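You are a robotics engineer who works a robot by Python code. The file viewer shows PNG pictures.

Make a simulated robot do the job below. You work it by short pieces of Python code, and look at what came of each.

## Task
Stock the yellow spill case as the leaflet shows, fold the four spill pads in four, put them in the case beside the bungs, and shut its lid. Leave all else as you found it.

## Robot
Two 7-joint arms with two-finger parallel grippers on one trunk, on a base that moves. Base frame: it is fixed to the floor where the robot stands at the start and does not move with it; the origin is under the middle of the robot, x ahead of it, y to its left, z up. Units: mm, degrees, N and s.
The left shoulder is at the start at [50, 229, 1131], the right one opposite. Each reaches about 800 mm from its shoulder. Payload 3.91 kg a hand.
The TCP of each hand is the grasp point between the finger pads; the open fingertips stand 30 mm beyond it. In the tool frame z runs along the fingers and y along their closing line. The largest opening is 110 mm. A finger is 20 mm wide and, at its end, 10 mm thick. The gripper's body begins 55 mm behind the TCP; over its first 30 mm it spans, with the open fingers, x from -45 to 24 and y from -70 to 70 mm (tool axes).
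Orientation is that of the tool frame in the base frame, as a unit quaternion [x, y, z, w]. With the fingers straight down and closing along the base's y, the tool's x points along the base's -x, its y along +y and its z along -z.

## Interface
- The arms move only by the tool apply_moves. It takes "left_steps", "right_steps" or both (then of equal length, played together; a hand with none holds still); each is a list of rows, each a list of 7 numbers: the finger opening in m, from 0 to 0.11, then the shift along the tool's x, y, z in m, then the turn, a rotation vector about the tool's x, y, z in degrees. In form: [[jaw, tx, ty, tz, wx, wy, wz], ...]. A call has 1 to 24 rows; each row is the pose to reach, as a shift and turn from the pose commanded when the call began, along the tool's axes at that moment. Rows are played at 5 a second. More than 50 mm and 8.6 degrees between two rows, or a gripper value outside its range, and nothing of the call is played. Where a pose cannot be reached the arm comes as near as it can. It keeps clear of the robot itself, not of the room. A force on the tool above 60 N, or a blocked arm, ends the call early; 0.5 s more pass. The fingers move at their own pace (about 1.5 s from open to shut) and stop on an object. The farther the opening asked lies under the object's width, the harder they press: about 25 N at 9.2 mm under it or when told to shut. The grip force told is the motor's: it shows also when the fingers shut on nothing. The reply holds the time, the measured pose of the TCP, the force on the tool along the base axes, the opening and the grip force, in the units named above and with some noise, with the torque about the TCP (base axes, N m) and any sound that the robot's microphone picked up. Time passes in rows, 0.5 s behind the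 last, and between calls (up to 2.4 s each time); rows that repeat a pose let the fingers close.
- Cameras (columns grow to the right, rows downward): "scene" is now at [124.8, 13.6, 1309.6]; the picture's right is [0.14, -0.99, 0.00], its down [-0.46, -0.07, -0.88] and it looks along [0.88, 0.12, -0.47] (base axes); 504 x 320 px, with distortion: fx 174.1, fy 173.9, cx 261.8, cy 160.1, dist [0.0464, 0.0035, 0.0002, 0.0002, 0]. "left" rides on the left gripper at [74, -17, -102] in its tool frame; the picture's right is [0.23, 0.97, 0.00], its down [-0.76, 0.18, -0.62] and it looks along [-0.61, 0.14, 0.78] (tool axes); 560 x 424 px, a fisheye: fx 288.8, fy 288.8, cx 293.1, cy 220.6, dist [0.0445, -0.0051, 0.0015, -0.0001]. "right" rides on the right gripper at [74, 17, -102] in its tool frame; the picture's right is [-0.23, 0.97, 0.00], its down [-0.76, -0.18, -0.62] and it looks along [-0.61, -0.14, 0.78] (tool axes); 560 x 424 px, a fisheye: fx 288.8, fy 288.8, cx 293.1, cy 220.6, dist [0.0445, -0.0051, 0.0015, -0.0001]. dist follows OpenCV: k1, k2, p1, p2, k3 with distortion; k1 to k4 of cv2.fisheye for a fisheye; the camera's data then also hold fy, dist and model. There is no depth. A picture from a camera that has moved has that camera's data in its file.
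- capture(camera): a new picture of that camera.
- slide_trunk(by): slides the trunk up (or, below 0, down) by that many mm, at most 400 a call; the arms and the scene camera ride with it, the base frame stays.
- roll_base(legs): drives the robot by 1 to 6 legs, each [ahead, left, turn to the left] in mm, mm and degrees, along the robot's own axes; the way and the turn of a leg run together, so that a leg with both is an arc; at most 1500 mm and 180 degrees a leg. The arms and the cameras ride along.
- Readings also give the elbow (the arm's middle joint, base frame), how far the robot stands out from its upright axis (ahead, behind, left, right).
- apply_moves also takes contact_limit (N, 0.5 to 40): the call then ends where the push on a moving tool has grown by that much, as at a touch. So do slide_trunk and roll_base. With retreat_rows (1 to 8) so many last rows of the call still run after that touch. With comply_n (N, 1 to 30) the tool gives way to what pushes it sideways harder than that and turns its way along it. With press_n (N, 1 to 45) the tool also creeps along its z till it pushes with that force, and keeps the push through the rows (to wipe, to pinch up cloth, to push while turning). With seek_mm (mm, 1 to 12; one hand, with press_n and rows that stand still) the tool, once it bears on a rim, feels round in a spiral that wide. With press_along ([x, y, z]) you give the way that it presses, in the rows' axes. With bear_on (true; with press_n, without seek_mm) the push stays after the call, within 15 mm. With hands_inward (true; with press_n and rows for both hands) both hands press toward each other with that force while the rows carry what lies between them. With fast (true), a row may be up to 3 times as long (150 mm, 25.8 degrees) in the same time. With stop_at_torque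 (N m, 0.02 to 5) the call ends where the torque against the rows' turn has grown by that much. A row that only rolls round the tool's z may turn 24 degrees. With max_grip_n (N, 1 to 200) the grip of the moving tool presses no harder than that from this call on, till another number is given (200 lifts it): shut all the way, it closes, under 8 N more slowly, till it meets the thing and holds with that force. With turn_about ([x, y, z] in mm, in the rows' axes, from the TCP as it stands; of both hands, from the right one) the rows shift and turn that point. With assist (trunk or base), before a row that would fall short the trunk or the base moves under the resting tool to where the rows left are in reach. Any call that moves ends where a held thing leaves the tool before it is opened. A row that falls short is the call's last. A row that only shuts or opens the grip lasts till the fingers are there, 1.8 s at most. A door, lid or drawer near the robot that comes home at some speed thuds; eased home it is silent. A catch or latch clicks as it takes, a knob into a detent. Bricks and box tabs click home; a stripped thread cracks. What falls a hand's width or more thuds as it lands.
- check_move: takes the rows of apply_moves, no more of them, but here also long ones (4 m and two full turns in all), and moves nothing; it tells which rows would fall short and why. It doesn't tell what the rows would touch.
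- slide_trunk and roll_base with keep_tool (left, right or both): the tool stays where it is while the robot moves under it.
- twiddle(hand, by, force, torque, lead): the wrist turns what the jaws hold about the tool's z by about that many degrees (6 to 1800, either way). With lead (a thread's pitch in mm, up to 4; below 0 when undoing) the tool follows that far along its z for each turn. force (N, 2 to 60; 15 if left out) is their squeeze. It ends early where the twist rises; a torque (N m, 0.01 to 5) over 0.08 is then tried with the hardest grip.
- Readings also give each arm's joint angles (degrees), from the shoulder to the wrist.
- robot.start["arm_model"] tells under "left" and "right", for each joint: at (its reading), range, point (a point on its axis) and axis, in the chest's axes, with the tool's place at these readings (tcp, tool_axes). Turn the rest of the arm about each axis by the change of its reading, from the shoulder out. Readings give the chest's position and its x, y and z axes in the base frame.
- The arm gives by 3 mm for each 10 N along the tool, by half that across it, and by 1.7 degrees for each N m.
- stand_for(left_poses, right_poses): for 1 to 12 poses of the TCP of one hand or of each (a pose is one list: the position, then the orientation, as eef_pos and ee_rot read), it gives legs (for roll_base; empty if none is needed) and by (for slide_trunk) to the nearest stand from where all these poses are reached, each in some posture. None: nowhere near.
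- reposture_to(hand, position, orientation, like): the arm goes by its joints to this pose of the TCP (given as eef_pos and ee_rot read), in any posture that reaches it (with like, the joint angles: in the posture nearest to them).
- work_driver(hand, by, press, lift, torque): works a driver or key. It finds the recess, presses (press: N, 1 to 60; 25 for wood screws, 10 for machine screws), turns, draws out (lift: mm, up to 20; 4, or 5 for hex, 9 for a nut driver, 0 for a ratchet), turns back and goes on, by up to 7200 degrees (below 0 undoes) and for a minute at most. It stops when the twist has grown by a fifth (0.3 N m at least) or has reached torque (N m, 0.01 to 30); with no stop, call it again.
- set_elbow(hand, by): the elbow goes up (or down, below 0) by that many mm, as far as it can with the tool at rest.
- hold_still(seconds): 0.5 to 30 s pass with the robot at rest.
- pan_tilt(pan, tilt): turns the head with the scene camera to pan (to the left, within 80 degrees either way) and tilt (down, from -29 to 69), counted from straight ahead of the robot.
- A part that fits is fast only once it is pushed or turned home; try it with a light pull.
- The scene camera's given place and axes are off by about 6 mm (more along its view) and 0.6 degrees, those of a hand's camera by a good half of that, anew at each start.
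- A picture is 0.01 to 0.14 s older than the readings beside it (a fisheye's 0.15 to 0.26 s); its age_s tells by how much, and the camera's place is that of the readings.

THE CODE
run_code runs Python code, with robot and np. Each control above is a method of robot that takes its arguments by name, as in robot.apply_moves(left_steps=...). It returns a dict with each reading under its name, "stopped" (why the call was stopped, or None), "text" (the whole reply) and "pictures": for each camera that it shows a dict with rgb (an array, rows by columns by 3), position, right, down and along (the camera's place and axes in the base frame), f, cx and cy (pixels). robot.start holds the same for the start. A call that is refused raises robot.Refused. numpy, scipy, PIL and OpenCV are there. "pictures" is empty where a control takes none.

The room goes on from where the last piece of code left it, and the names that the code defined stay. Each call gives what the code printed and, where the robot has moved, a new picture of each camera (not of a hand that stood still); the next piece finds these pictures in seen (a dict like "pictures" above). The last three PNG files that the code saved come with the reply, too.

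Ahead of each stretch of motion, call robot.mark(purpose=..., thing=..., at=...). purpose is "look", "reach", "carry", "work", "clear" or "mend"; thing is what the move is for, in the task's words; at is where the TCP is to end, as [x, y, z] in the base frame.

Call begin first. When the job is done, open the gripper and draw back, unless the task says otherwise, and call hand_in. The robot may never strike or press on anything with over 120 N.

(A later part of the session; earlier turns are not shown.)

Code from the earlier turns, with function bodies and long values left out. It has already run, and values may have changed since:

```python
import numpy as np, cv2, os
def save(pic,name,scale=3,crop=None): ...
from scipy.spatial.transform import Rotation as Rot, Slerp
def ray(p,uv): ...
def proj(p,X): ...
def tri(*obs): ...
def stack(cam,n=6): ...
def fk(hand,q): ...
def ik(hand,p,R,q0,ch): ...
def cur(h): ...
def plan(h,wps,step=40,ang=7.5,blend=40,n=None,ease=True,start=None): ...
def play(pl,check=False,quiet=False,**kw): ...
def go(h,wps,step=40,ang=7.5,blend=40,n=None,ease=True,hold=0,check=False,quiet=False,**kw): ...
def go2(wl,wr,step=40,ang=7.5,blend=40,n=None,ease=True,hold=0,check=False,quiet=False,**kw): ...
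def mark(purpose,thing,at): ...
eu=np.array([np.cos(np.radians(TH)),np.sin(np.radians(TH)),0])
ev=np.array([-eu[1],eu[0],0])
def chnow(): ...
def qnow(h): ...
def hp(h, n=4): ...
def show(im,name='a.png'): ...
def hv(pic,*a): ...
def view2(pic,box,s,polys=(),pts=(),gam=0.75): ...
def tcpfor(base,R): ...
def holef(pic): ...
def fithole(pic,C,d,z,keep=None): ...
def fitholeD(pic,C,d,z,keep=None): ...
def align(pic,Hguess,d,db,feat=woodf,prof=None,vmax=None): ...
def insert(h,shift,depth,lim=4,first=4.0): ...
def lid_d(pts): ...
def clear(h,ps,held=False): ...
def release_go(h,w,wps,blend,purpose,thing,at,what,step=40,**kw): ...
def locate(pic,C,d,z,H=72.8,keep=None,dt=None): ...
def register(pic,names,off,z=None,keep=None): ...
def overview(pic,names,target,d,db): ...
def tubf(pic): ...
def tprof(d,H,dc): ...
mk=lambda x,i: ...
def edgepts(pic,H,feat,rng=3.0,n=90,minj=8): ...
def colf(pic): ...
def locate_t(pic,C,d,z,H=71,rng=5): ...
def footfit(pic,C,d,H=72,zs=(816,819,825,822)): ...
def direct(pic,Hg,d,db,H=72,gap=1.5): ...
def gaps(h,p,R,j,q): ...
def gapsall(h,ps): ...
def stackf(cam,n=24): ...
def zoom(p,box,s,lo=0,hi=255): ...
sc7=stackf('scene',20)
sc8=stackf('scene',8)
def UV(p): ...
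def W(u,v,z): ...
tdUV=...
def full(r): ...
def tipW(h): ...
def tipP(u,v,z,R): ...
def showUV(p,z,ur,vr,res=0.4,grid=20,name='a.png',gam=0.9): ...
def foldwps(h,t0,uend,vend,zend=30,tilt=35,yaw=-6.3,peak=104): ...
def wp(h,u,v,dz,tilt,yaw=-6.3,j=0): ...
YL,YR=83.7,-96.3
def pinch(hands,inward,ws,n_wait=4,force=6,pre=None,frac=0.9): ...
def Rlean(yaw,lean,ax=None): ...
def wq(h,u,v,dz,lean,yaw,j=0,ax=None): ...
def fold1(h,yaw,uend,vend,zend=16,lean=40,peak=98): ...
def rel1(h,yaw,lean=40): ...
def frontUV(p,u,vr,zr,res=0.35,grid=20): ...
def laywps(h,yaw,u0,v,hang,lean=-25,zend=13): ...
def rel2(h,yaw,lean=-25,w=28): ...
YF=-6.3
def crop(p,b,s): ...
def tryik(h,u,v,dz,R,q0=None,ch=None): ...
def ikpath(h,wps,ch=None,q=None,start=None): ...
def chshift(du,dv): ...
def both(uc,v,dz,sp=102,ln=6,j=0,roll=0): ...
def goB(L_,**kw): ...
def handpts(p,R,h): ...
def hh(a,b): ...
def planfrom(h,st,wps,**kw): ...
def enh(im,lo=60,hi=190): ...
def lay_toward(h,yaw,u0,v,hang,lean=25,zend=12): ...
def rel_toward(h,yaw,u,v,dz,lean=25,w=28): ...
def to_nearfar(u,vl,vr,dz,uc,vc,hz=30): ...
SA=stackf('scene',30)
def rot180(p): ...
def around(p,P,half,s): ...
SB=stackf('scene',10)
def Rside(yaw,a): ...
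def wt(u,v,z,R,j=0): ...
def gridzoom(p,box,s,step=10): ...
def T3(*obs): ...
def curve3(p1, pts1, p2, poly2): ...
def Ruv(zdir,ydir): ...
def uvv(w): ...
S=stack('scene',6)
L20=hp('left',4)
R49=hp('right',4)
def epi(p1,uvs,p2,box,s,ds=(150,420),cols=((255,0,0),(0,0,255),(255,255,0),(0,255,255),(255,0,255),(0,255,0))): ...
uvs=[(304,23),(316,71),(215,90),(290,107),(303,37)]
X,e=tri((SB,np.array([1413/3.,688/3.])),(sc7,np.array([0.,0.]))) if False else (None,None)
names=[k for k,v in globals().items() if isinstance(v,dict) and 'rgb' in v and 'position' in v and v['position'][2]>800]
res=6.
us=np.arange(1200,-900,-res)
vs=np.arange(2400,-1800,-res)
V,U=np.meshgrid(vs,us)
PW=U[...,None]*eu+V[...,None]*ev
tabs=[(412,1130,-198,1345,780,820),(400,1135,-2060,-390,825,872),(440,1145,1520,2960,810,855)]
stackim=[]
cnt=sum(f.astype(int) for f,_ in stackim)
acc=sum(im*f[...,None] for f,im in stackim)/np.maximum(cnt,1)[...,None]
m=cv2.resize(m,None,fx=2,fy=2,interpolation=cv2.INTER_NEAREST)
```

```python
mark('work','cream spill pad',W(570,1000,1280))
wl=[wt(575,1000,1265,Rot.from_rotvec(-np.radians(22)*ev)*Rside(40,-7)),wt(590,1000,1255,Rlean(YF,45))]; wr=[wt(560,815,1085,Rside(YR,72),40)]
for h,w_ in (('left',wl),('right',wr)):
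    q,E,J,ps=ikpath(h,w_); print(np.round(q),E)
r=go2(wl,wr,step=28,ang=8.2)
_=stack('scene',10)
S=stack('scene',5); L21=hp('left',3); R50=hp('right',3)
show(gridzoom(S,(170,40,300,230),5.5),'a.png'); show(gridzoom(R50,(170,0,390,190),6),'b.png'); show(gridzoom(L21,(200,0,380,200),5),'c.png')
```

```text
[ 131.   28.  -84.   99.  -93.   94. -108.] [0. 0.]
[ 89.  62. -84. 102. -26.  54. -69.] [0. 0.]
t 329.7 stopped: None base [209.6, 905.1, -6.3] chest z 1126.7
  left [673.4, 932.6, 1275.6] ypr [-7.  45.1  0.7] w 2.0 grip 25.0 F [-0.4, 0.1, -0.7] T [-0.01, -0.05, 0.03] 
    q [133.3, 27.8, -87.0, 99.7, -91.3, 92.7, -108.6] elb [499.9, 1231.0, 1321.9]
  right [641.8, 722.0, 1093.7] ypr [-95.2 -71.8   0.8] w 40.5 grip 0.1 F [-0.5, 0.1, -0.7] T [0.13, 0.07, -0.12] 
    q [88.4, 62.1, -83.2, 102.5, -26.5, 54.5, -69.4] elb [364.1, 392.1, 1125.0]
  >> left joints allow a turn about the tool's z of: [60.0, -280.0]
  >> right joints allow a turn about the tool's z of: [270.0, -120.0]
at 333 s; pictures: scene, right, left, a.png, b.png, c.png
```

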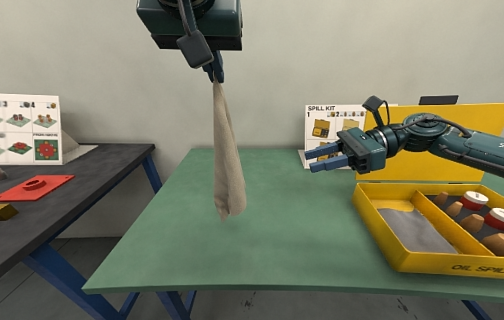

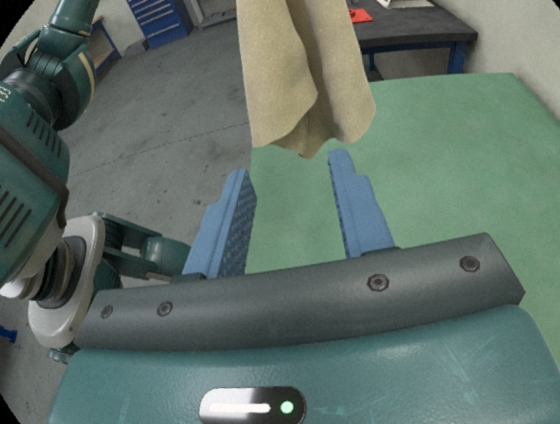

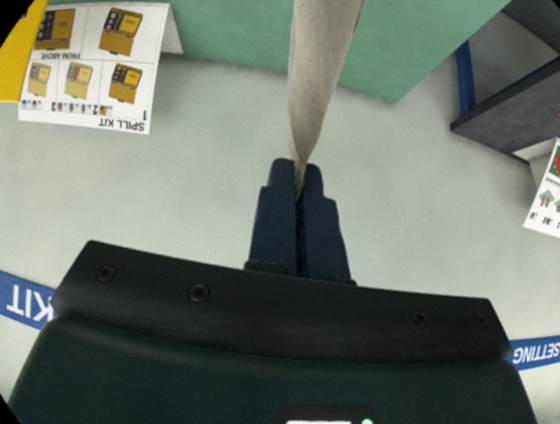

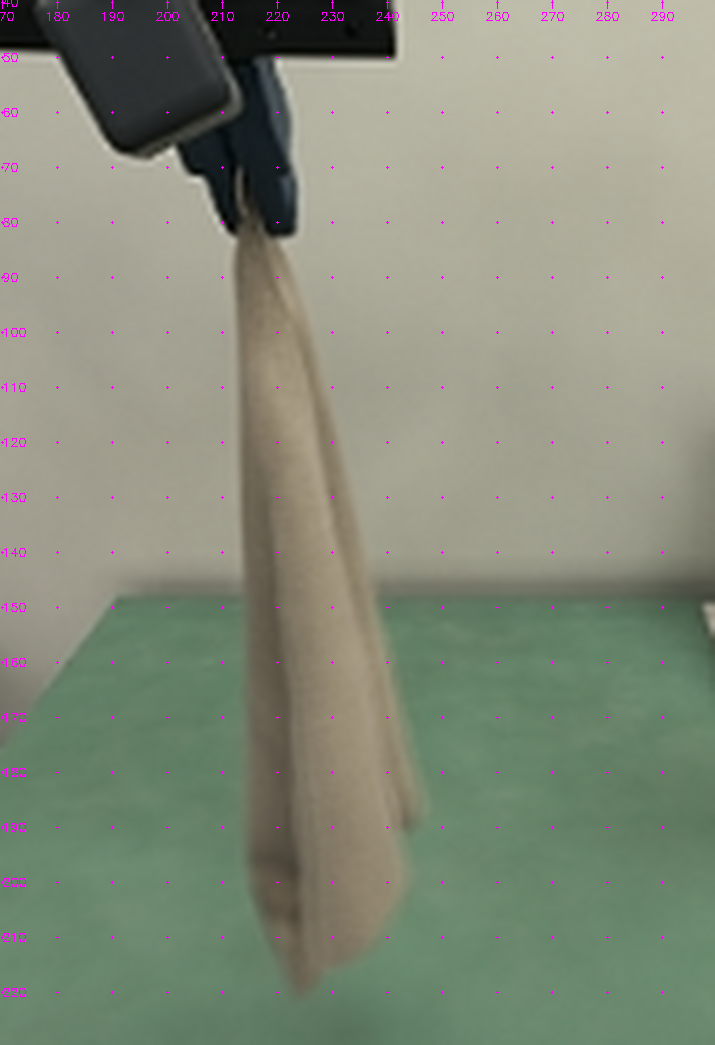

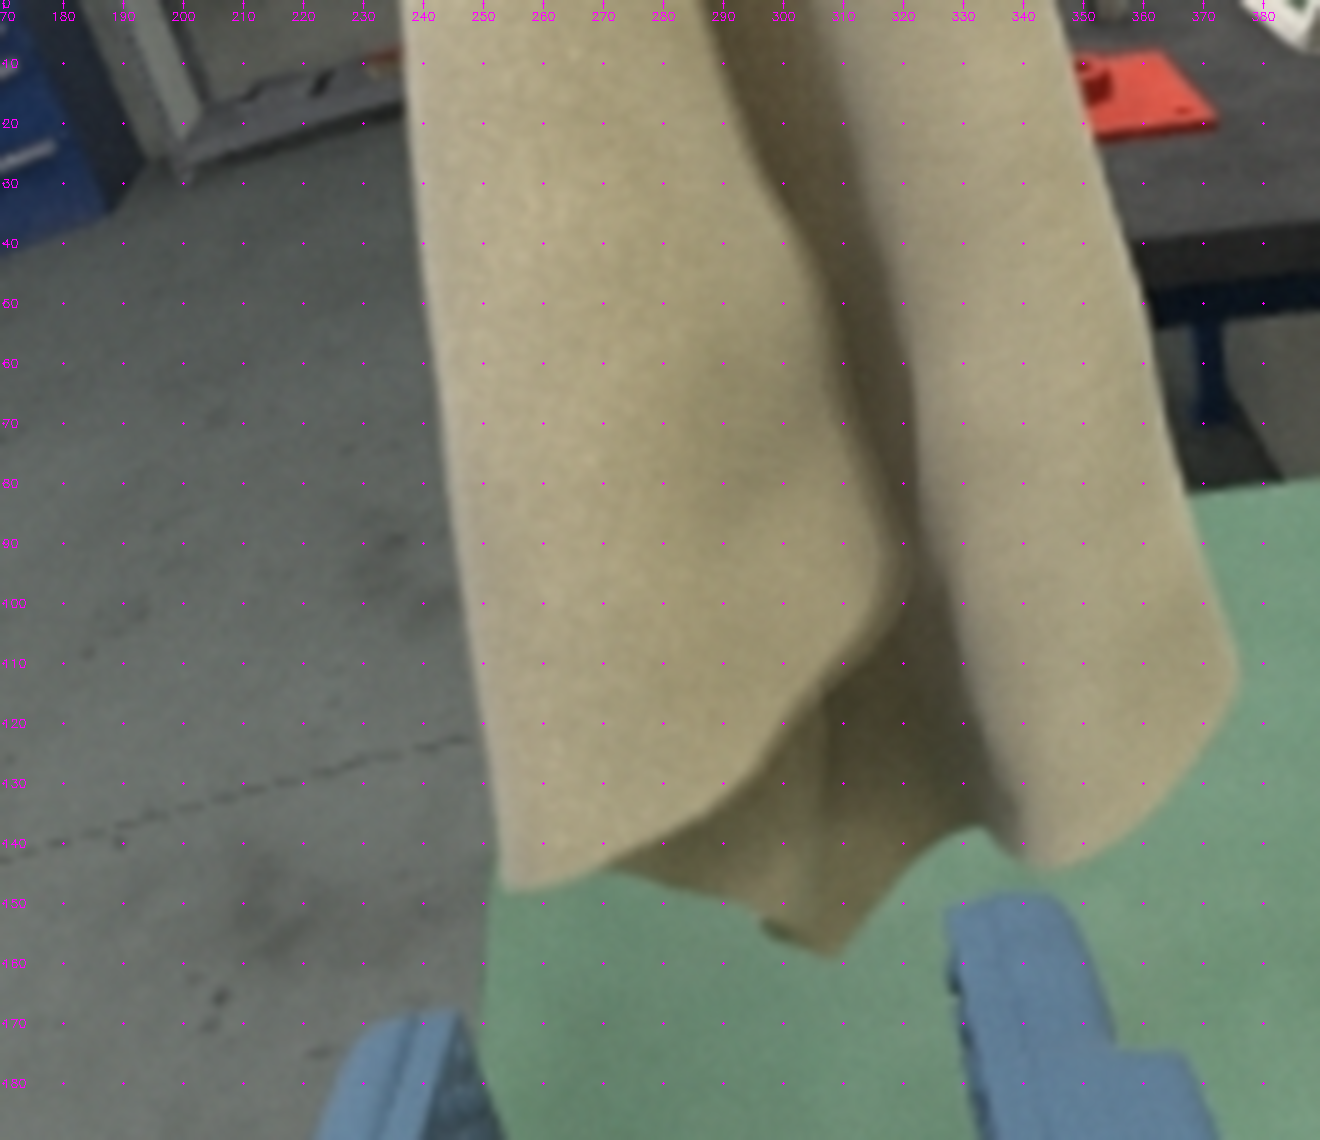

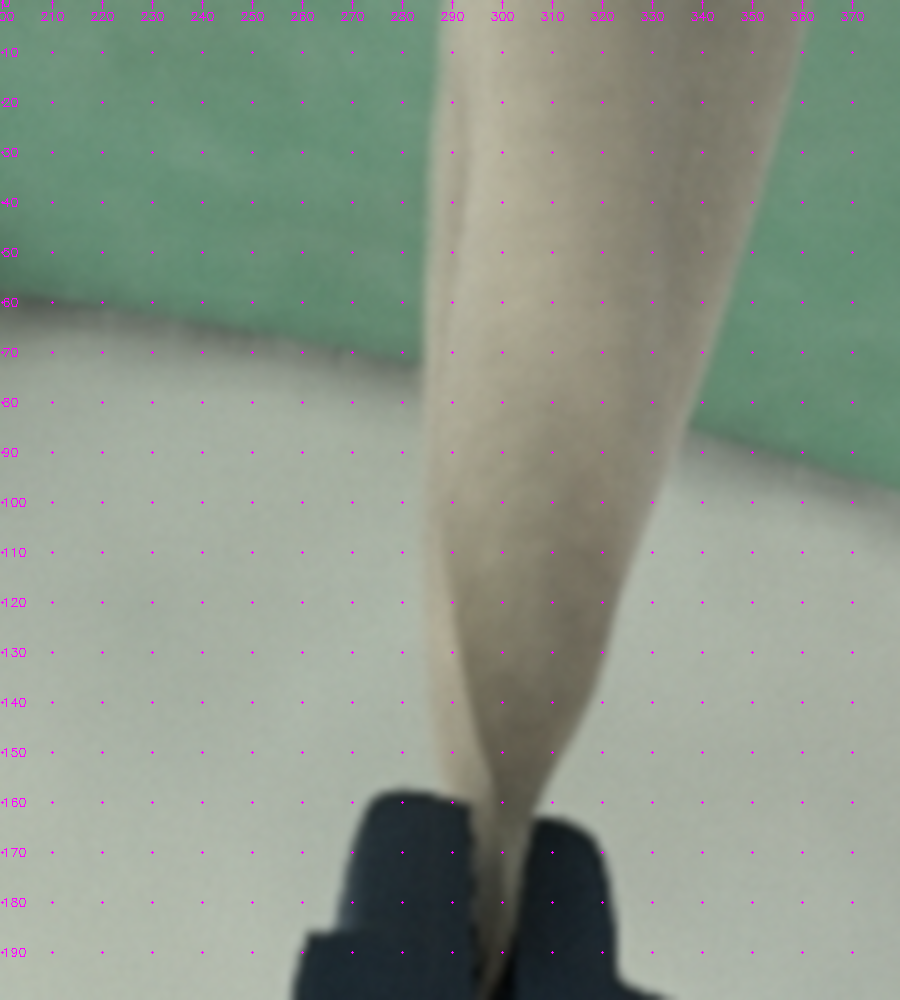

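```python
uvs=[(319,95),(305,116),(285,137),(256,147),(375,112),(307,158)]
show(epi(R50,uvs,S,(200,160,275,230),14,(180,340)),'a.png')
```

```text
at 333 s; pictures: a.png
```

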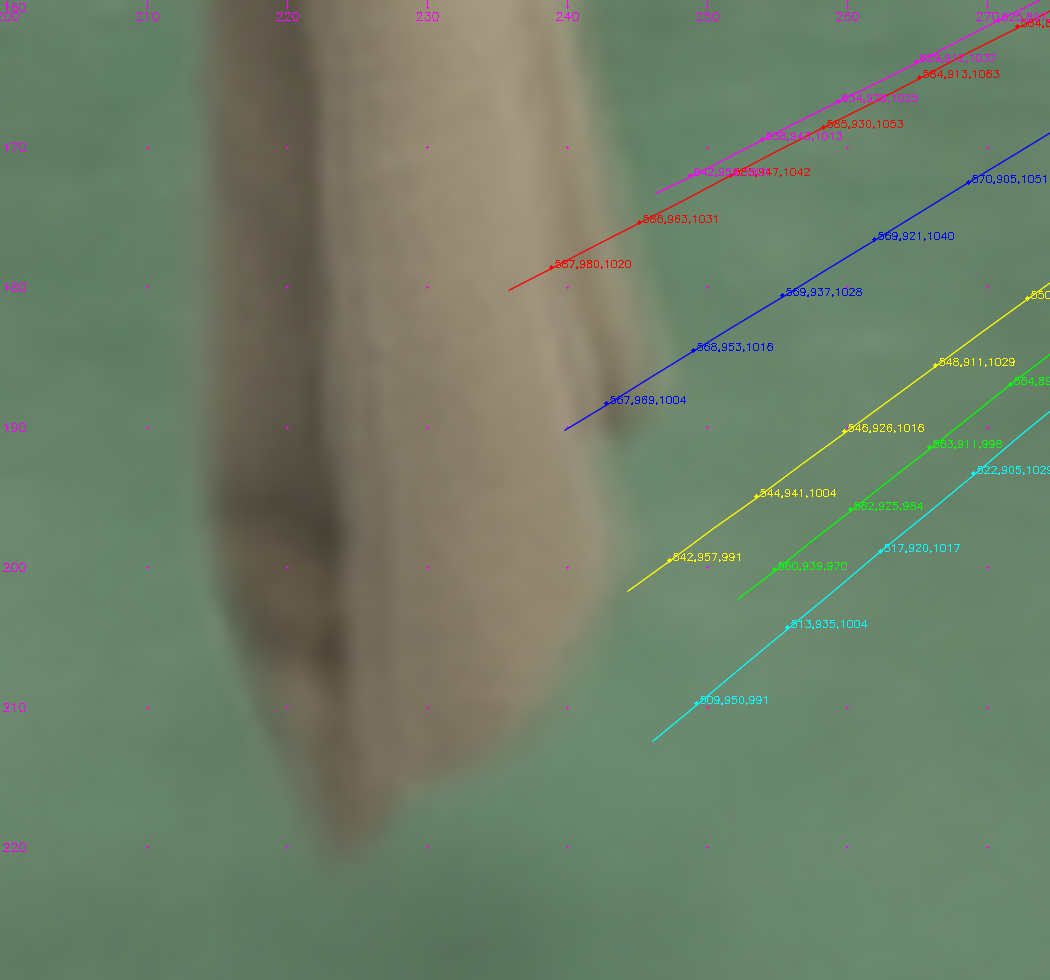

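```python
def Ryl(yaw,lean):
    ax=Rot.from_euler('z',yaw,degrees=True).apply([0,1,0]); return Rlean(yaw,lean,ax)
mark('reach','cream spill pad',W(530,840,1020))
zd=np.array([0.55,0.79,-0.25]); zd/=np.linalg.norm(zd)
print(np.round(uvv(cur('right')[1].apply([0,1,0])),2))
RR=Ruv(zd,[0.82,-0.57,0]); print(np.round(uvv(RR.apply([1,0,0])),2))
Pg=np.array([582,920,982.])
wl=[wt(635,990,1255,Ryl(YF+36,42))]; wr=[wt(*(Pg-zd*85),RR,50)]
for h,w_ in (('left',wl),('right',wr)):
    q,E,J,ps=ikpath(h,w_); print(np.round(q),E)
r=go2(wl,wr,step=22,ang=6)
_=stack('scene',10)
S=stack('scene',5); L22=hp('left',2); R51=hp('right',3)
show(np.hstack([gridzoom(S,(200,60,320,230),5.5),np.pad(gridzoom(R51,(190,0,390,170),5.5),((0,0),(0,0),(0,0)))]),'a.png')
```

```text
[1. 0. 0.]
[0.1 0.2 1. ]
[133.   6. -97.  69. -92. 108. -90.] [0. 0.]
[ 114.   63. -133.  136.  -34.  -17.  -59.] [0. 0.]
t 335.8 stopped: None base [209.5, 905.1, -6.3] chest z 1126.2
  left [720.2, 905.7, 1277.8] ypr [30.1 42.3 -0.3] w 2.0 grip 24.9 F [-0.4, 0.2, -0.5] T [0.02, -0.05, -0.07] 
    q [137.4, 5.0, -102.8, 69.6, -86.4, 103.7, -89.6] elb [494.7, 1112.0, 1352.0]
  right [604.6, 768.0, 1011.6] ypr [-130.8  -75.4    0.2] w 49.5 grip 0.0 F [-0.5, 0.6, -0.1] T [0.05, 0.09, -0.12] 
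    q [121.8, 58.8, -142.4, 136.1, -45.3, -20.2, -45.2] elb [355.1, 399.0, 1203.1]
  >> left joints allow a turn about the tool's z of: [80.0, -260.0]
  >> right joints allow a turn about the tool's z of: [360.0, -130.0]
at 338 s; pictures: scene, right, left, a.png
```

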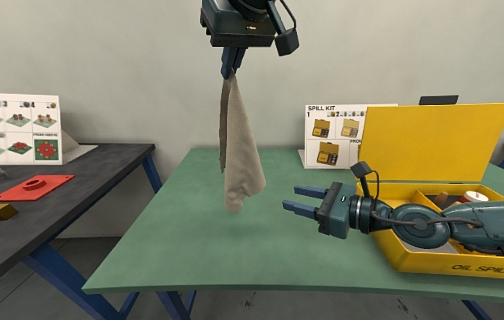

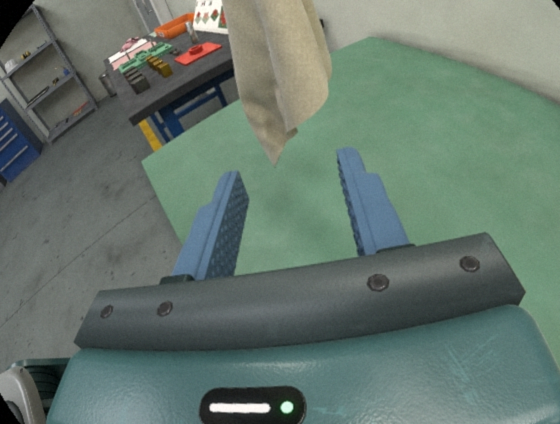

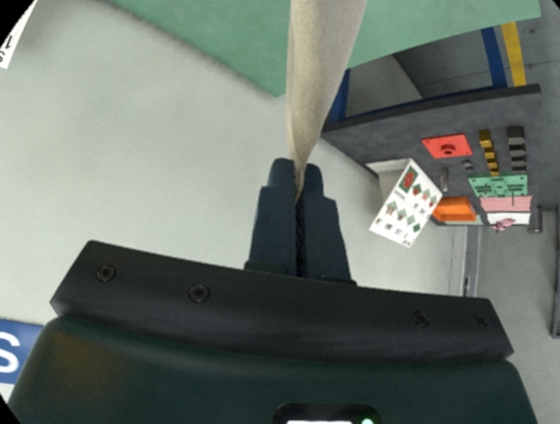

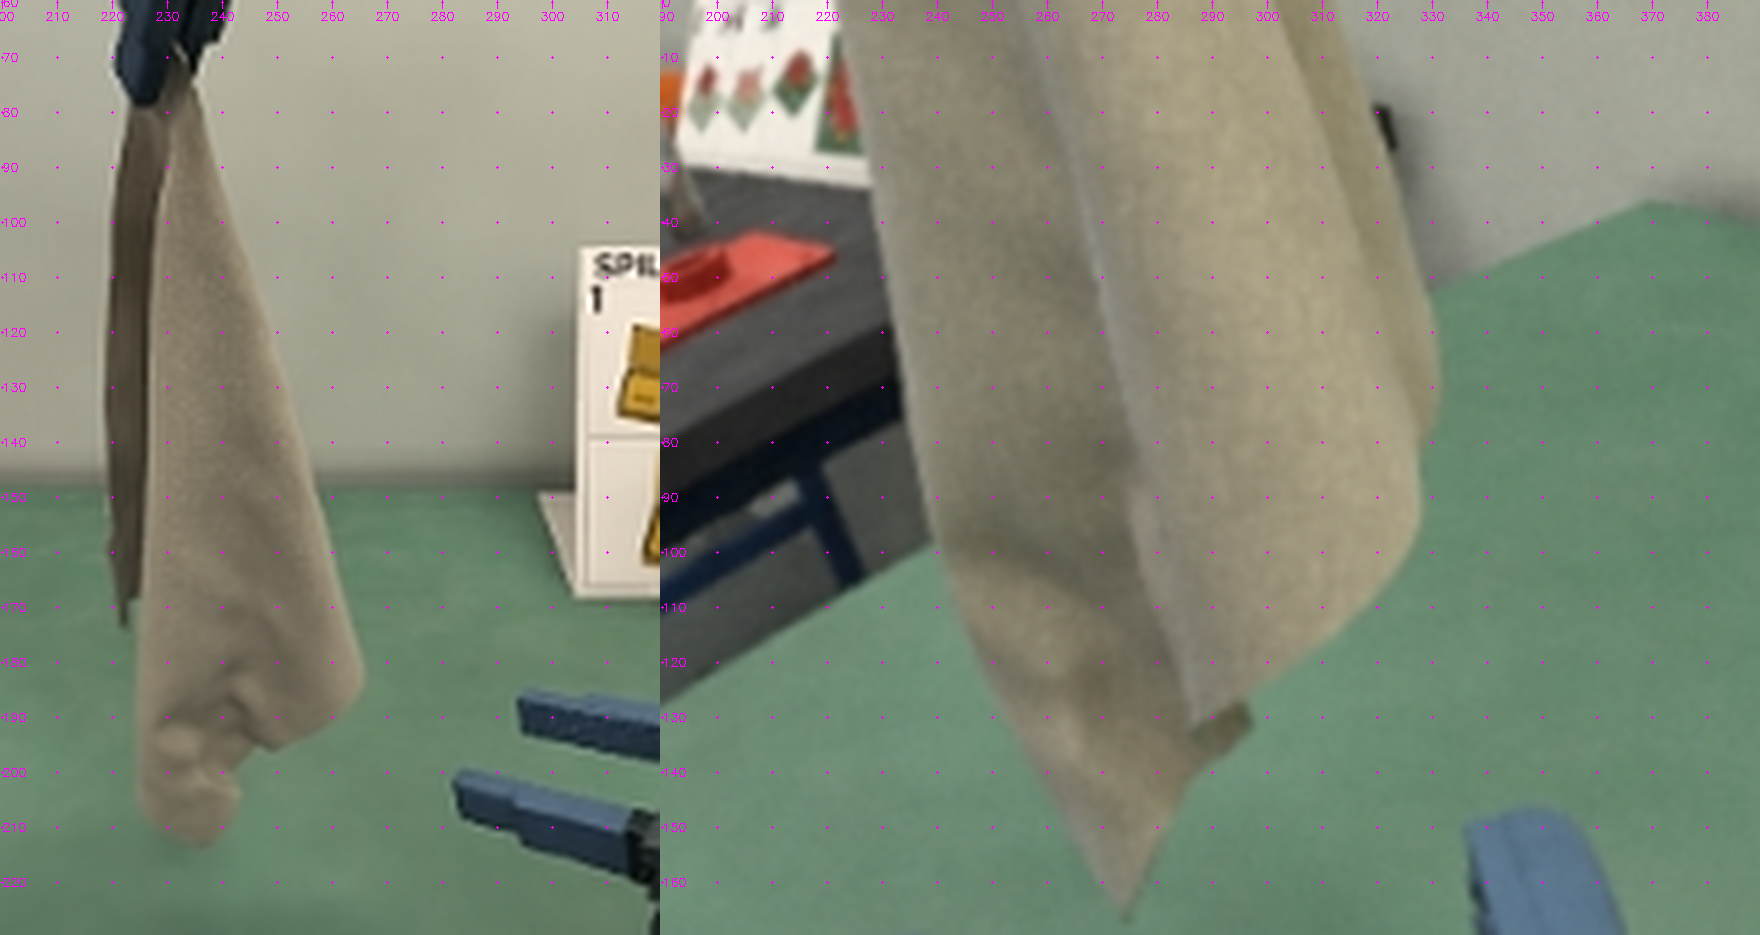

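```python
best=None
for lm in (30,22,14):
    wl=[wt(600,1005,1225,Ryl(75,(42+lm)/2)),wt(560,1010,1205,Ryl(130,lm)),wt(555,990,1215,Ryl(185,(38+lm)/2)),wt(560,965,1240,Ryl(238,38))]
    ps=plan('left',wl,30,8.3,30); q=qnow('left'); Q=[];E=[]
    for p,R,j in ps:
        q,ep,er,J=ik('left',p,R,q,chnow()); Q.append(q); E.append((ep,er))
    Q=np.array(Q); print(lm,len(ps),np.max(E,0),np.round(Q.min(0)),np.round(Q.max(0)))
wr=[wt(600,790,1030,Rside(YR+10,72),40)]
q,E,J,ps=ikpath('right',wr); print(np.round(q),E)
```

```text
30 27 [26.  10.4] [ 135.  -16. -145.   46.  -85.   94.  -86.] [ 144.   13. -103.   68.    7.  113.   94.]
22 27 [16.7  6.6] [ 136.  -14. -145.   46.  -85.   95.  -86.] [ 145.   12. -103.   67.    8.  113.   93.]
14 27 [9.4 3.7] [ 135.   -9. -145.   47.  -85.   95.  -86.] [ 146.   11. -103.   67.   11.  113.   91.]
[ 84.  59. -86.  91. -23.  59. -91.] [0. 0.]
at 338 s; pictures: none, as the robot has not moved
```

```python
for yaw,lean,u,v,z in [(115,25,570,1020,1205),(115,15,570,1020,1205),(130,15,560,1020,1200),(150,15,550,1000,1200),(170,15,550,1000,1200),(200,20,550,980,1200),(238,38,560,965,1200),(238,38,560,965,1240),(264,40,570,960,1240)]:
    wl=[wt((635+u)/2,(990+v)/2,z+15,Ryl((30+yaw)/2,min(lean,18))),wt(u,v,z,Ryl(yaw,lean))]
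    ps=plan('left',wl,30,8.3,30); q=qnow('left'); Q=[];E=[]
    for p,R,j in ps:
        q,ep,er,J=ik('left',p,R,q,chnow()); Q.append(q); E.append((ep,er))
    print(yaw,lean,z,len(ps),np.max(E,0),E[-1],np.round(q))
```

```text
115 25 1205 13 [6.5 2.8] (np.float64(6.5), np.float64(2.8)) [ 144.   -8. -145.   52.  -27.  113.  -30.]
115 15 1205 13 [0. 0.] (np.float64(0.0), np.float64(0.0)) [ 140.    3. -126.   55.  -39.  113.  -20.]
130 15 1200 14 [0. 0.] (np.float64(0.0), np.float64(0.0)) [ 141.    4. -129.   57.  -33.  112.   -6.]
150 15 1200 17 [0. 0.] (np.float64(0.0), np.float64(0.0)) [ 144.   -0. -138.   56.  -20.  110.   11.]
170 15 1200 19 [0. 0.] (np.float64(0.0), np.float64(0.0)) [ 146.   -1. -145.   57.  -12.  107.   27.]
200 20 1200 22 [9.9 3.9] (np.float64(0.0), np.float64(0.0)) [ 145.    1. -145.   57.   -4.  105.   57.]
238 38 1200 27 [17.4  6.6] (np.float64(0.0), np.float64(0.0)) [ 145.   13. -145.   68.    9.   88.   89.]
238 38 1240 27 [28.3 10.7] (np.float64(0.0), np.float64(0.0)) [ 144.   13. -140.   61.    7.   94.   94.]
264 40 1240 30 [28.1 10.6] (np.float64(0.0), np.float64(0.0)) [ 155.   18. -145.   77.    9.   72.  112.]
at 338 s; pictures: none, as the robot has not moved
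```

```python
mark('work','cream spill pad',W(560,1003,1232))
wl=[wt(592,997,1218,Ryl(95,18)),wt(555,1000,1203,Ryl(160,15))]; wr=[wt(520,860,965,RR,44)]
for h,w_ in (('left',wl),('right',wr)):
    q,E,J,ps=ikpath(h,w_); print(np.round(q),E)
r=go2(wl,wr,step=25,ang=8.2)
_=stack('scene',12)
S=stack('scene',5); L23=hp('left',2); R52=hp('right',3)
show(np.hstack([gridzoom(S,(170,80,290,250),5.5),gridzoom(R52,(150,0,350,170),5.5)]),'a.png')
```

```text
[ 145.   -2. -145.   54.  -13.  109.   17.] [1.8 0.7]
[ 113.   56. -143.  136.  -50.  -27.  -47.] [0. 0.]
t 342.2 stopped: None base [209.6, 905.1, -6.3] chest z 1126.5
  left [667.3, 932.1, 1232.5] ypr [159.9  15.4   0. ] w 2.0 grip 24.6 F [-0.2, -0.5, -0.2] T [0.08, 0.0, -0.05] 
    q [140.2, 2.6, -131.3, 53.4, -24.4, 112.3, 23.4] elb [489.1, 1103.9, 1356.9]
  right [590.8, 777.1, 972.8] ypr [-131.5  -75.5   -0.3] w 43.3 grip 0.0 F [-0.6, 0.1, -0.5] T [0.11, 0.06, -0.08] 
    q [99.7, 63.1, -127.1, 136.5, -37.3, -21.0, -64.4] elb [354.9, 388.1, 1141.1]
  >> left joints allow a turn about the tool's z of: [200.0, -150.0]
  >> right joints allow a turn about the tool's z of: [360.0, -130.0]
at 346 s; pictures: scene, right, left, a.png
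```

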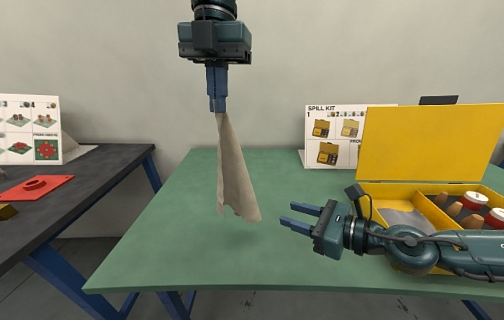

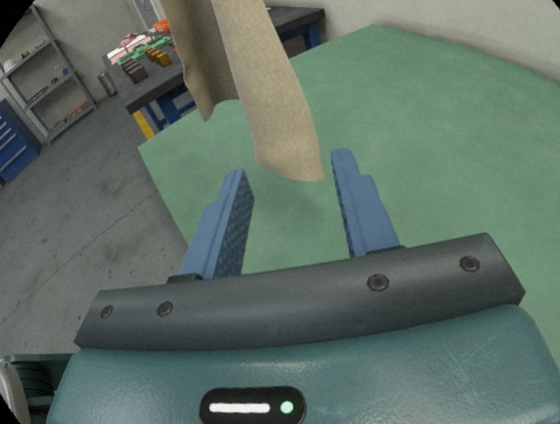

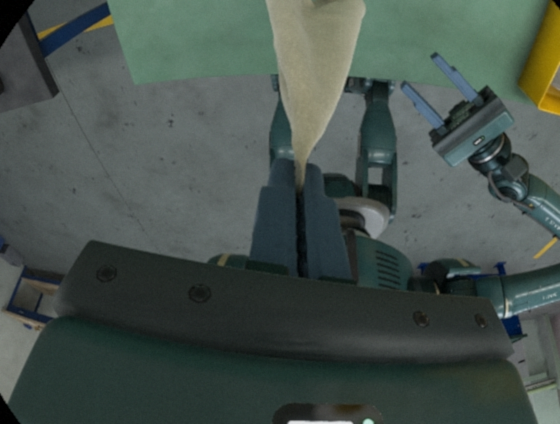

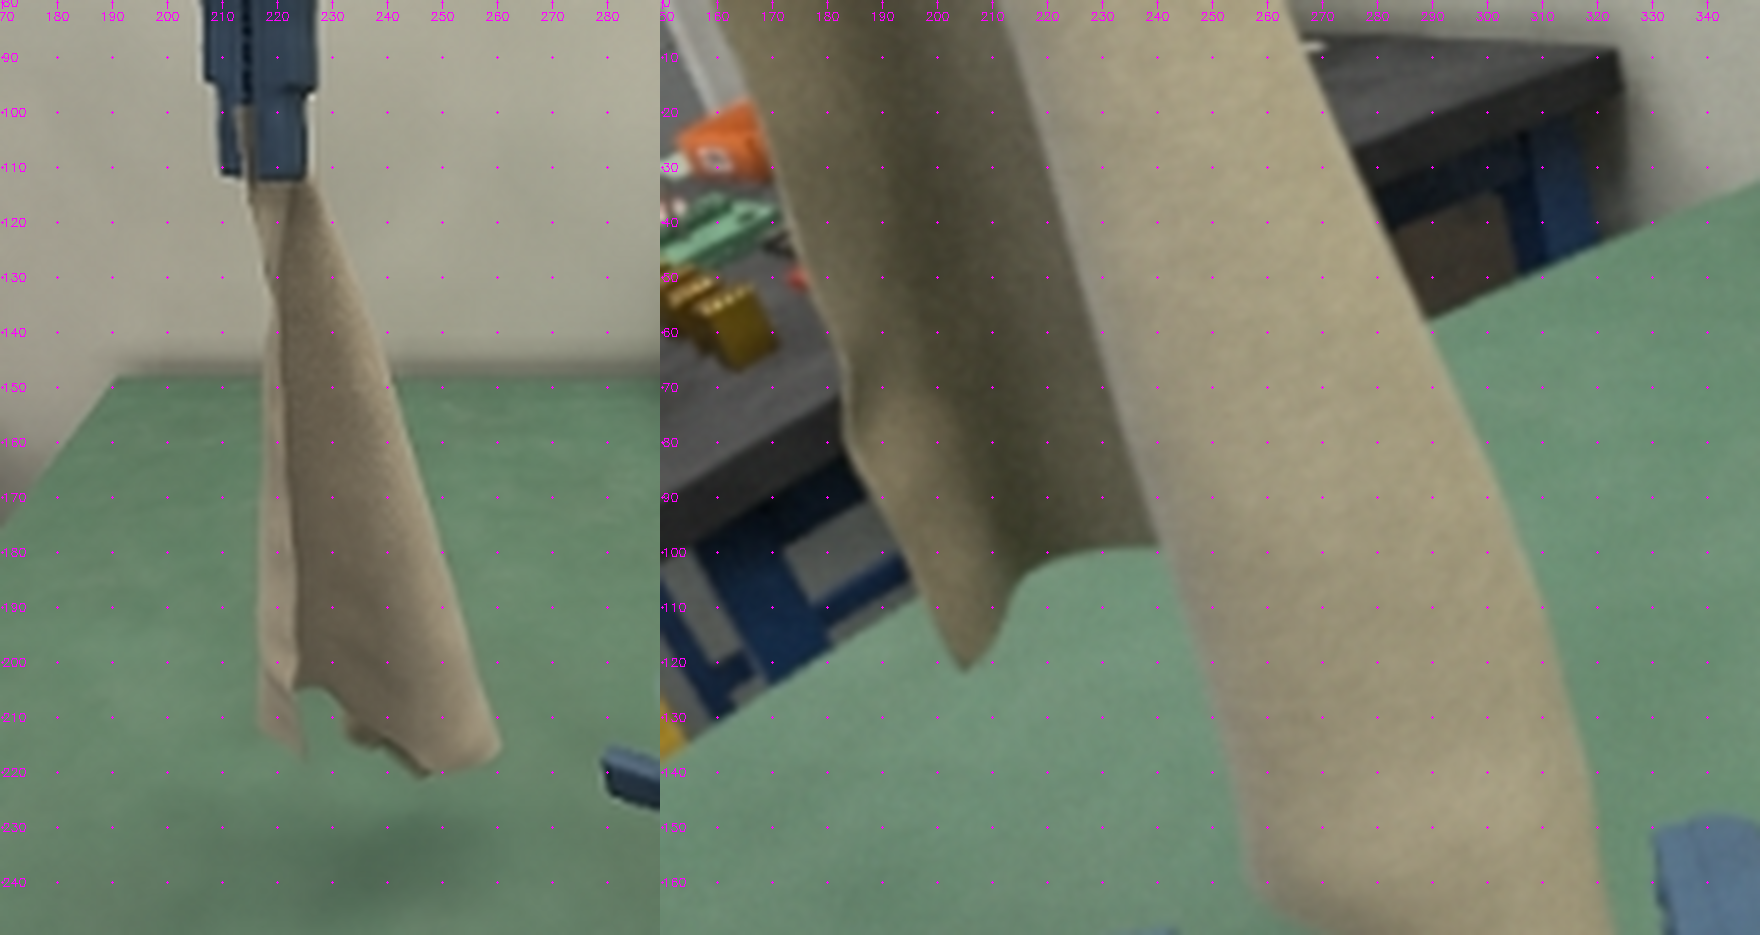

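```python
F=T3((S,(225,218)),(R52,(205,121)))
print('edge2'); e2=curve3(R52,[(196,103),(184,80),(176,45)],S,[(225,218),(223.5,210),(222.5,204),(223.5,198),(222,180),(220.5,150)])
print('bottom'); e3=curve3(R52,[(210,115),(213,108),(218,103)],S,[(225,218),(221,215.5),(216.5,211),(216.5,205),(224,204.5),(230,206)])
# where the scene camera puts the right fingertips
p,R,w=cur('right')
for s_ in (1,-1): print(np.round(proj(S,p+R.apply([0,s_*(w/2+5),30])),1))
show(gridzoom(S,(265,190,335,245),12),'a.png')
```

```text
[ 526.5 1014.   939.4] [1.3, 3.2]
edge2
   (196, 103) [224. 215.] [ 524. 1013.  959.] [0.1, 0.1]
   (184, 80) [223. 208.] [ 524. 1014.  984.] [0.2, 0.1]
   (176, 45) [223. 195.] [ 530. 1011. 1016.] [0.4, 0.1]
bottom
   (210, 115) [225. 218.] [ 532. 1016.  938.] [0.0, 0.0]
   (213, 108) [221. 215.] [ 541. 1028.  938.] [0.0, 0.0]
   (218, 103) [219. 213.] [ 550. 1036.  936.] [0.1, 0.0]
[292.5 207.1]
[282.1 221.5]
at 346 s; pictures: a.png
```

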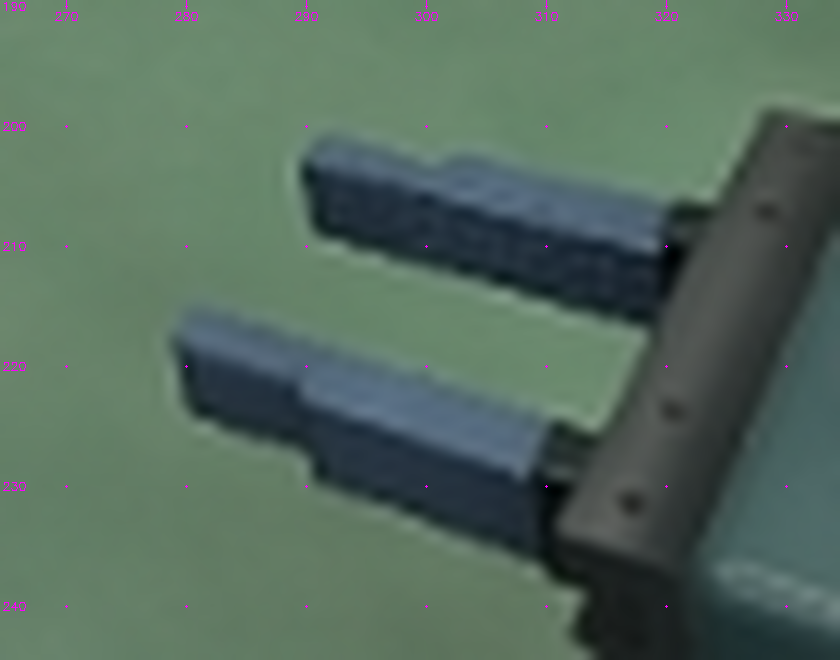

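```python
F=T3((S,(226.5,220.3)),(R52,(205,121)))
zd=np.array([0.70,0.67,-0.24]); zd/=np.linalg.norm(zd); RR2=Ruv(zd,[0.69,-0.72,0])
G=F+np.array([0.72*21,0.69*21,11])
wr=[wt(492,925,968,RR2,36),wt(*(G-zd*55),RR2,32),wt(*G,RR2,32)]
q,E,J,ps=ikpath('right',wr); print(G,np.round(q),E)
mark('reach','cream spill pad',W(*(G-zd*30)))
r=go('right',wr,step=24,blend=20,check=True)
r=go('right',wr,step=24,blend=20)
save(hp('right',2),'r.png',3,crop=(150,0,450,260)); save(stack('scene',2),'s.png',6,crop=(170,150,320,260))
```

```text
[ 523.6 1010.1  939. ] [0.0, 0.0]
[ 538.7 1024.6  950. ] [  85.   21. -112.  125.  -11.  -61.  -78.] [5.6 0.8]
9 rows; every row is in reach
t 347.9 stopped: None base [209.5, 905.1, -6.3] chest z 1126.5
  right [623.7, 943.5, 957.4] ypr [-143.8  -76.2   -1.3] w 33.2 grip 0.0 F [-0.7, 0.5, -0.3] T [0.07, 0.06, -0.11] 
    q [89.9, 19.2, -116.3, 124.9, -11.2, -61.9, -72.7] elb [518.9, 555.9, 1116.9]
  >> right joints allow a turn about the tool's z of: [240.0, -150.0]
at 348 s; pictures: scene, right, r.png, s.png
```

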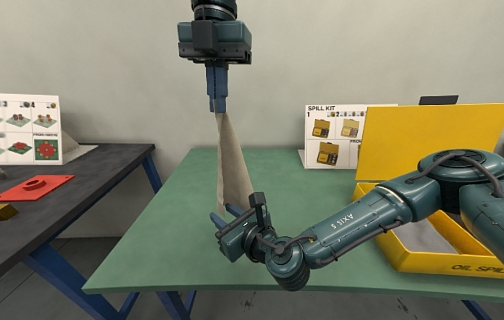

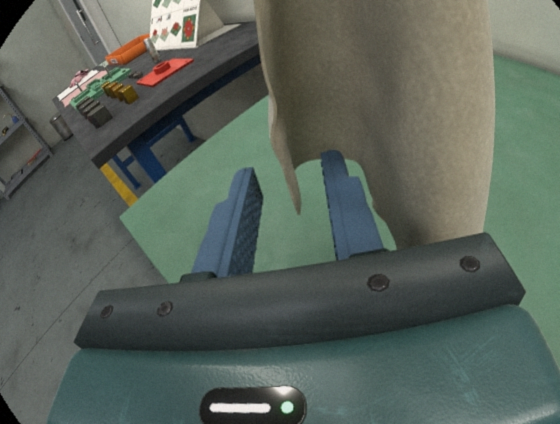

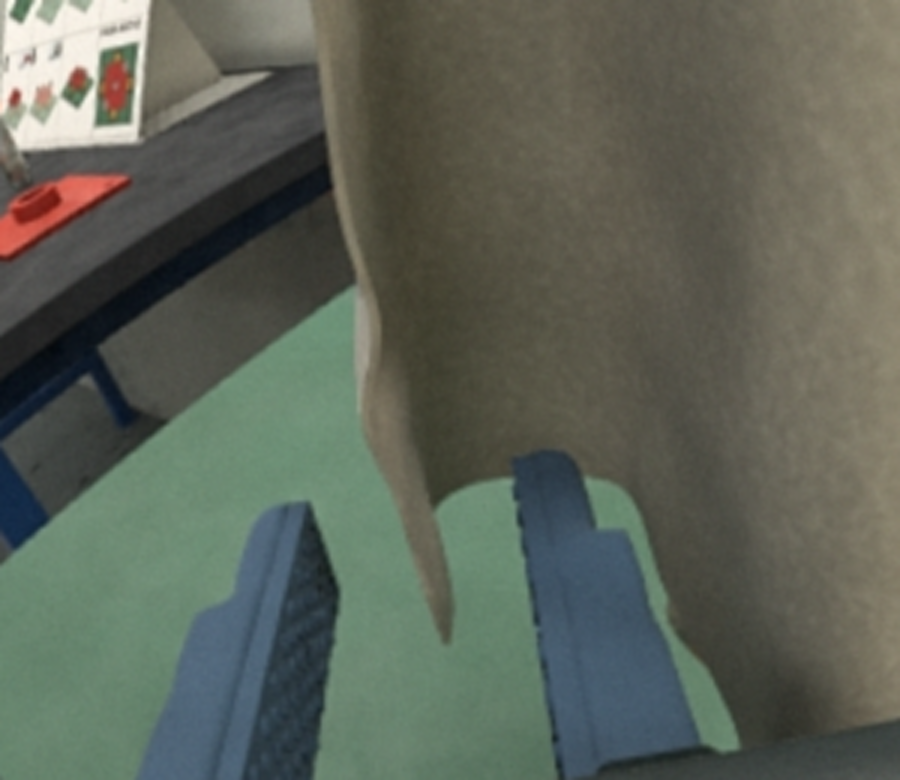

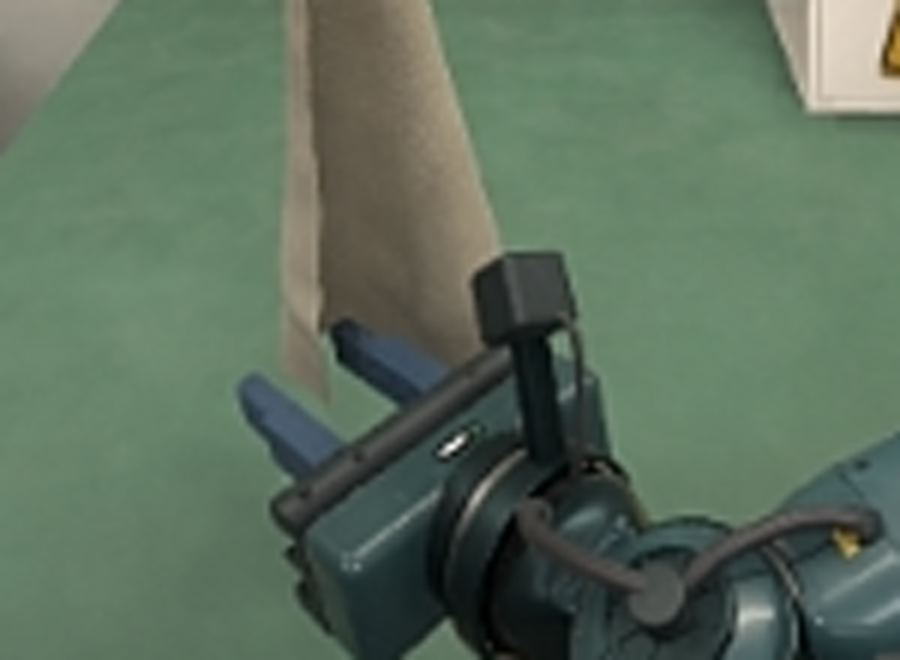

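```python
S=stack('scene',4); R53=hp('right',3)
show(np.hstack([gridzoom(S,(200,185,250,235),14),gridzoom(R53,(240,130,340,230),7)]),'a.png')
p,R,w=cur('right')
for obs in ([(S,(226.5,219.5)),(R53,(298.5,214))],[(R52,(205,121)),(R53,(298.5,214))]):
    X,e=tri(*[(a,np.array(b,float)) for a,b in obs]); print(np.round(R.inv().apply(X-p),1),e)
```

```text
[-14.2   1.1  11.9] [0.1, 0.2]
[-15.9   0.3  12.9] [1.0, 1.9]
at 348 s; pictures: a.png
```

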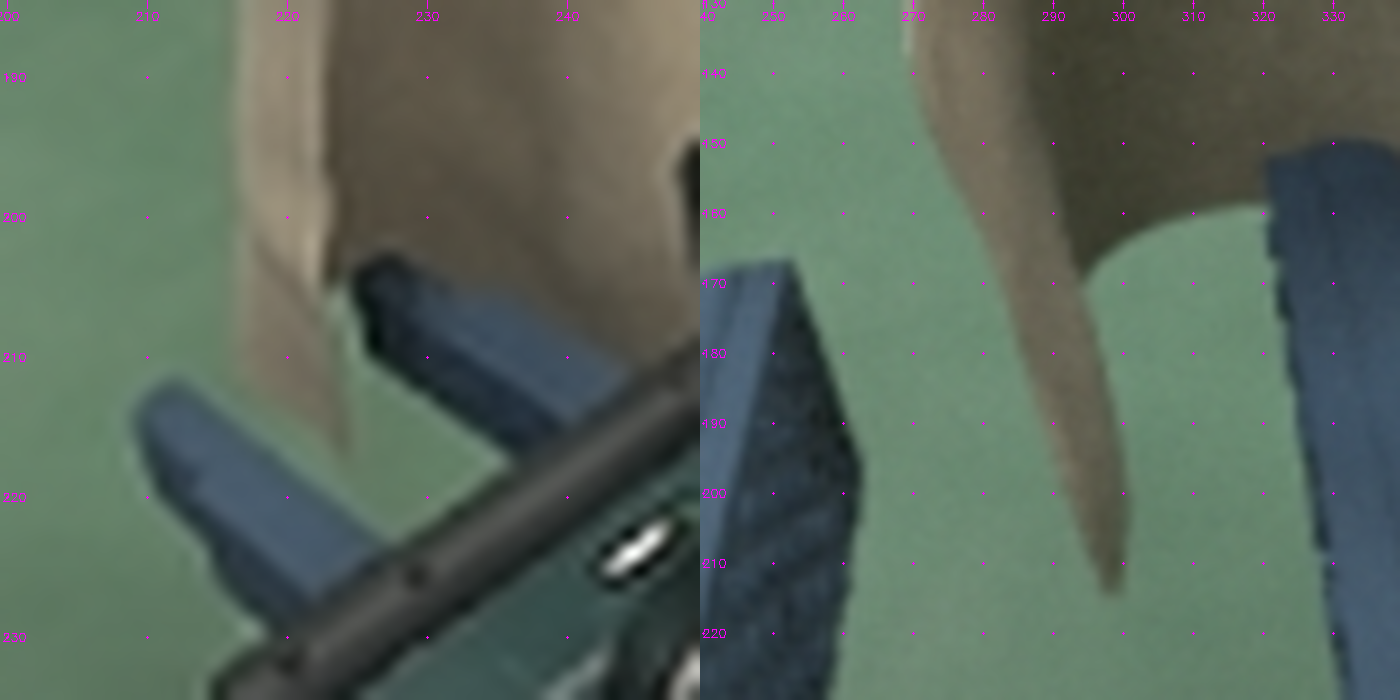

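```python
p,R,w=cur('right'); pc=p+R.apply([-1,0,3])
mark('work','cream spill pad',W(610,920,1160))
r=play({'right':[(pc,R,20),(pc,R,10),(pc,R,0),(pc,R,0),(pc,R,0)]})
def RLh(l2): return Rot.from_rotvec(-np.radians(l2)*ev)*Ryl(263.7,38)
def RRh(l2): return Rlean(YR,l2)
wl=[wt(560,1010,1205,Ryl(205,16)),wt(590,1035,1175,Rot.from_rotvec(-np.radians(10)*ev)*Ryl(245,30)),wt(625,1047,1135,RLh(20))]
wr=[wt(545,925,1000,Ruv([0.45,0.62,-0.64],[0.85,-0.5,0])),wt(580,835,1080,Ruv([0.38,0.3,-0.87],[0.95,-0.2,0.3])),wt(625,794,1132,RRh(20))]
n=20
a=plan('left',wl,30,8,30,n=n); b=plan('right',wr,30,8,30,n=n)
def tips(x): return x[0]+x[1].apply([0,0,30])
print([int(np.linalg.norm(tips(x)-tips(y))) for x,y in zip(a,b)],hh(a,b))
r=play({'left':a,'right':b},check=True)
```

```text
t 349.4 stopped: None base [209.6, 905.1, -6.3] chest z 1126.5
  right [624.6, 944.1, 955.5] ypr [-143.8  -76.2   -1.3] w 2.0 grip 25.1 F [-0.7, 0.5, -0.5] T [0.08, 0.05, -0.11] 
    q [89.6, 19.0, -116.4, 124.5, -11.5, -61.8, -72.6] elb [518.9, 557.2, 1115.2]
  >> right joints allow a turn about the tool's z of: [240.0, -150.0]
[251, 243, 237, 231, 226, 223, 219, 216, 212, 209, 207, 207, 209, 213, 218, 223, 230, 238, 248, 253] [214, 201, 188, 176, 166, 157, 148, 140, 134, 131, 130, 131, 134, 138, 143, 148, 154, 160, 169, 173]
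20 rows; right hand would fall short: row 13, 14, 15, 16, 17, 18, 19, 20 (row 13: joint 7 at its end (1 is at the shoulder); short by 16.0 mm and 6.0 degrees; another posture of the arm reaches the last pose; with assist the robot looks for a place from which the rows are in reach)
at 349 s; pictures: scene, right
```

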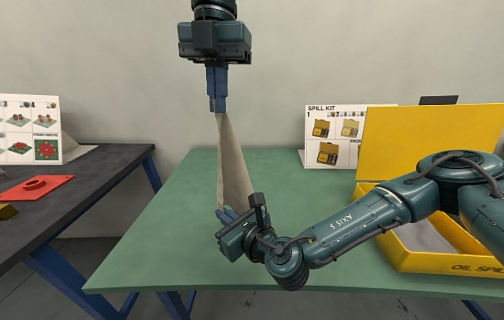

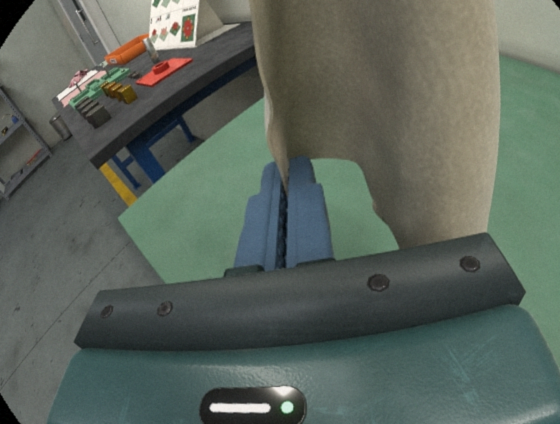

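```python
def fkW(h,q,ch=None):
    c,Rc=ch or chnow(); a,b,_=fk(h,q); return c+Rc@a,Rot.from_matrix(Rc@b)
def jointpath(h,goal,seed,n,j=0):
    q0=np.array(qnow(h)); q1,ep,er,_=ik(h,goal[0],goal[1],seed,chnow()); print(np.round(q1),ep,er)
    p0,R0,_=cur(h); f0=fkW(h,q0); dp=p0-f0[0]; dR=R0*f0[1].inv()
    v=np.ones(n); v[0]=0.6; v[-1]=0.4; t=np.cumsum(v)/v.sum(); out=[]
    for s in t:
        p,R=fkW(h,q0+(q1-q0)*s); out.append((p+dp*(1-s),Rot.from_rotvec(dR.as_rotvec()*(1-s))*R,j))
    return out
b=jointpath('right',wt(625,794,1132,RRh(20)),[120,35,-105,90,-60,75,-35],20)
print([np.round(UV(tips(x))).astype(int).tolist() for x in b[::2]])
print([int(np.linalg.norm(tips(x)-tips(y))) for x,y in zip(a,b)],hh(a,b))
r=play({'left':a,'right':b},check=True)
```

```text
[ 132.   30. -109.   91.  -71.   83.  -33.] 0.0 0.0
[[542, 1036, 959], [541, 1061, 992], [536, 1075, 1016], [531, 1076, 1029], [533, 1063, 1034], [543, 1036, 1036], [562, 996, 1041], [587, 943, 1055], [610, 879, 1081], [624, 808, 1122]]
[247, 232, 220, 210, 202, 195, 190, 184, 178, 169, 161, 153, 148, 146, 150, 160, 178, 204, 237, 253] [215, 201, 188, 175, 163, 150, 138, 126, 116, 105, 96, 89, 85, 84, 87, 94, 108, 130, 159, 173]
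20 rows; every row is in reach
at 349 s; pictures: scene
```

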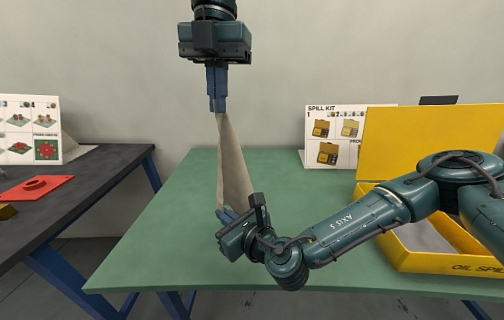

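```python
t0=tips((cur('right')[0],cur('right')[1])); t1=W(625,794,1132); n=20
v=np.ones(n); v[0]=0.6; v[-1]=0.4; ts=np.cumsum(v)/v.sum()
b2=[]
for s,(p,R,j) in zip(ts,b):
    t=t0+(t1-t0)*s+np.sin(np.pi*s)*(-12*eu-12*ev); b2.append((t-R.apply([0,0,30]),R,0))
print([int(np.linalg.norm(tips(x)-tips(y))) for x,y in zip(a,b2)],hh(a,b2))
r=play({'left':a,'right':b2},check=True)
if 'every row is in reach' in r['text']:
    r=play({'left':a,'right':b2})
    _=stack('scene',6); S=stack('scene',3); save(S,'s.png',4,crop=(130,40,400,260))
```

```text
[250, 240, 231, 223, 216, 210, 205, 201, 199, 196, 195, 197, 200, 204, 210, 217, 226, 235, 247, 253] [220, 216, 212, 207, 202, 195, 186, 177, 170, 164, 159, 156, 155, 155, 156, 158, 161, 165, 170, 173]
20 rows; every row is in reach
t 353.8 stopped: None base [209.6, 905.1, -6.3] chest z 1126.3
  left [728.1, 991.8, 1157.0] ypr [-111.4   35.4   25.2] w 2.0 grip 24.8 F [-0.5, -3.4, 0.2] T [-0.04, 0.04, -0.04] 
    q [137.9, 45.0, -125.7, 94.9, -35.7, 52.3, 114.5] elb [467.1, 1315.9, 1290.0]
  right [698.7, 724.7, 1161.0] ypr [-96.1   0.3  20. ] w 2.0 grip 25.1 F [0.0, 3.5, -1.0] T [-0.01, -0.04, 0.03] 
    q [128.5, 30.0, -104.1, 90.0, -74.1, 85.7, -33.0] elb [434.9, 511.0, 1295.9]
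  >> left joints allow a turn about the tool's z of: [300.0, -70.0]
  >> right joints allow a turn about the tool's z of: [220.0, -140.0]
at 355 s; pictures: scene, right, left, s.png
```

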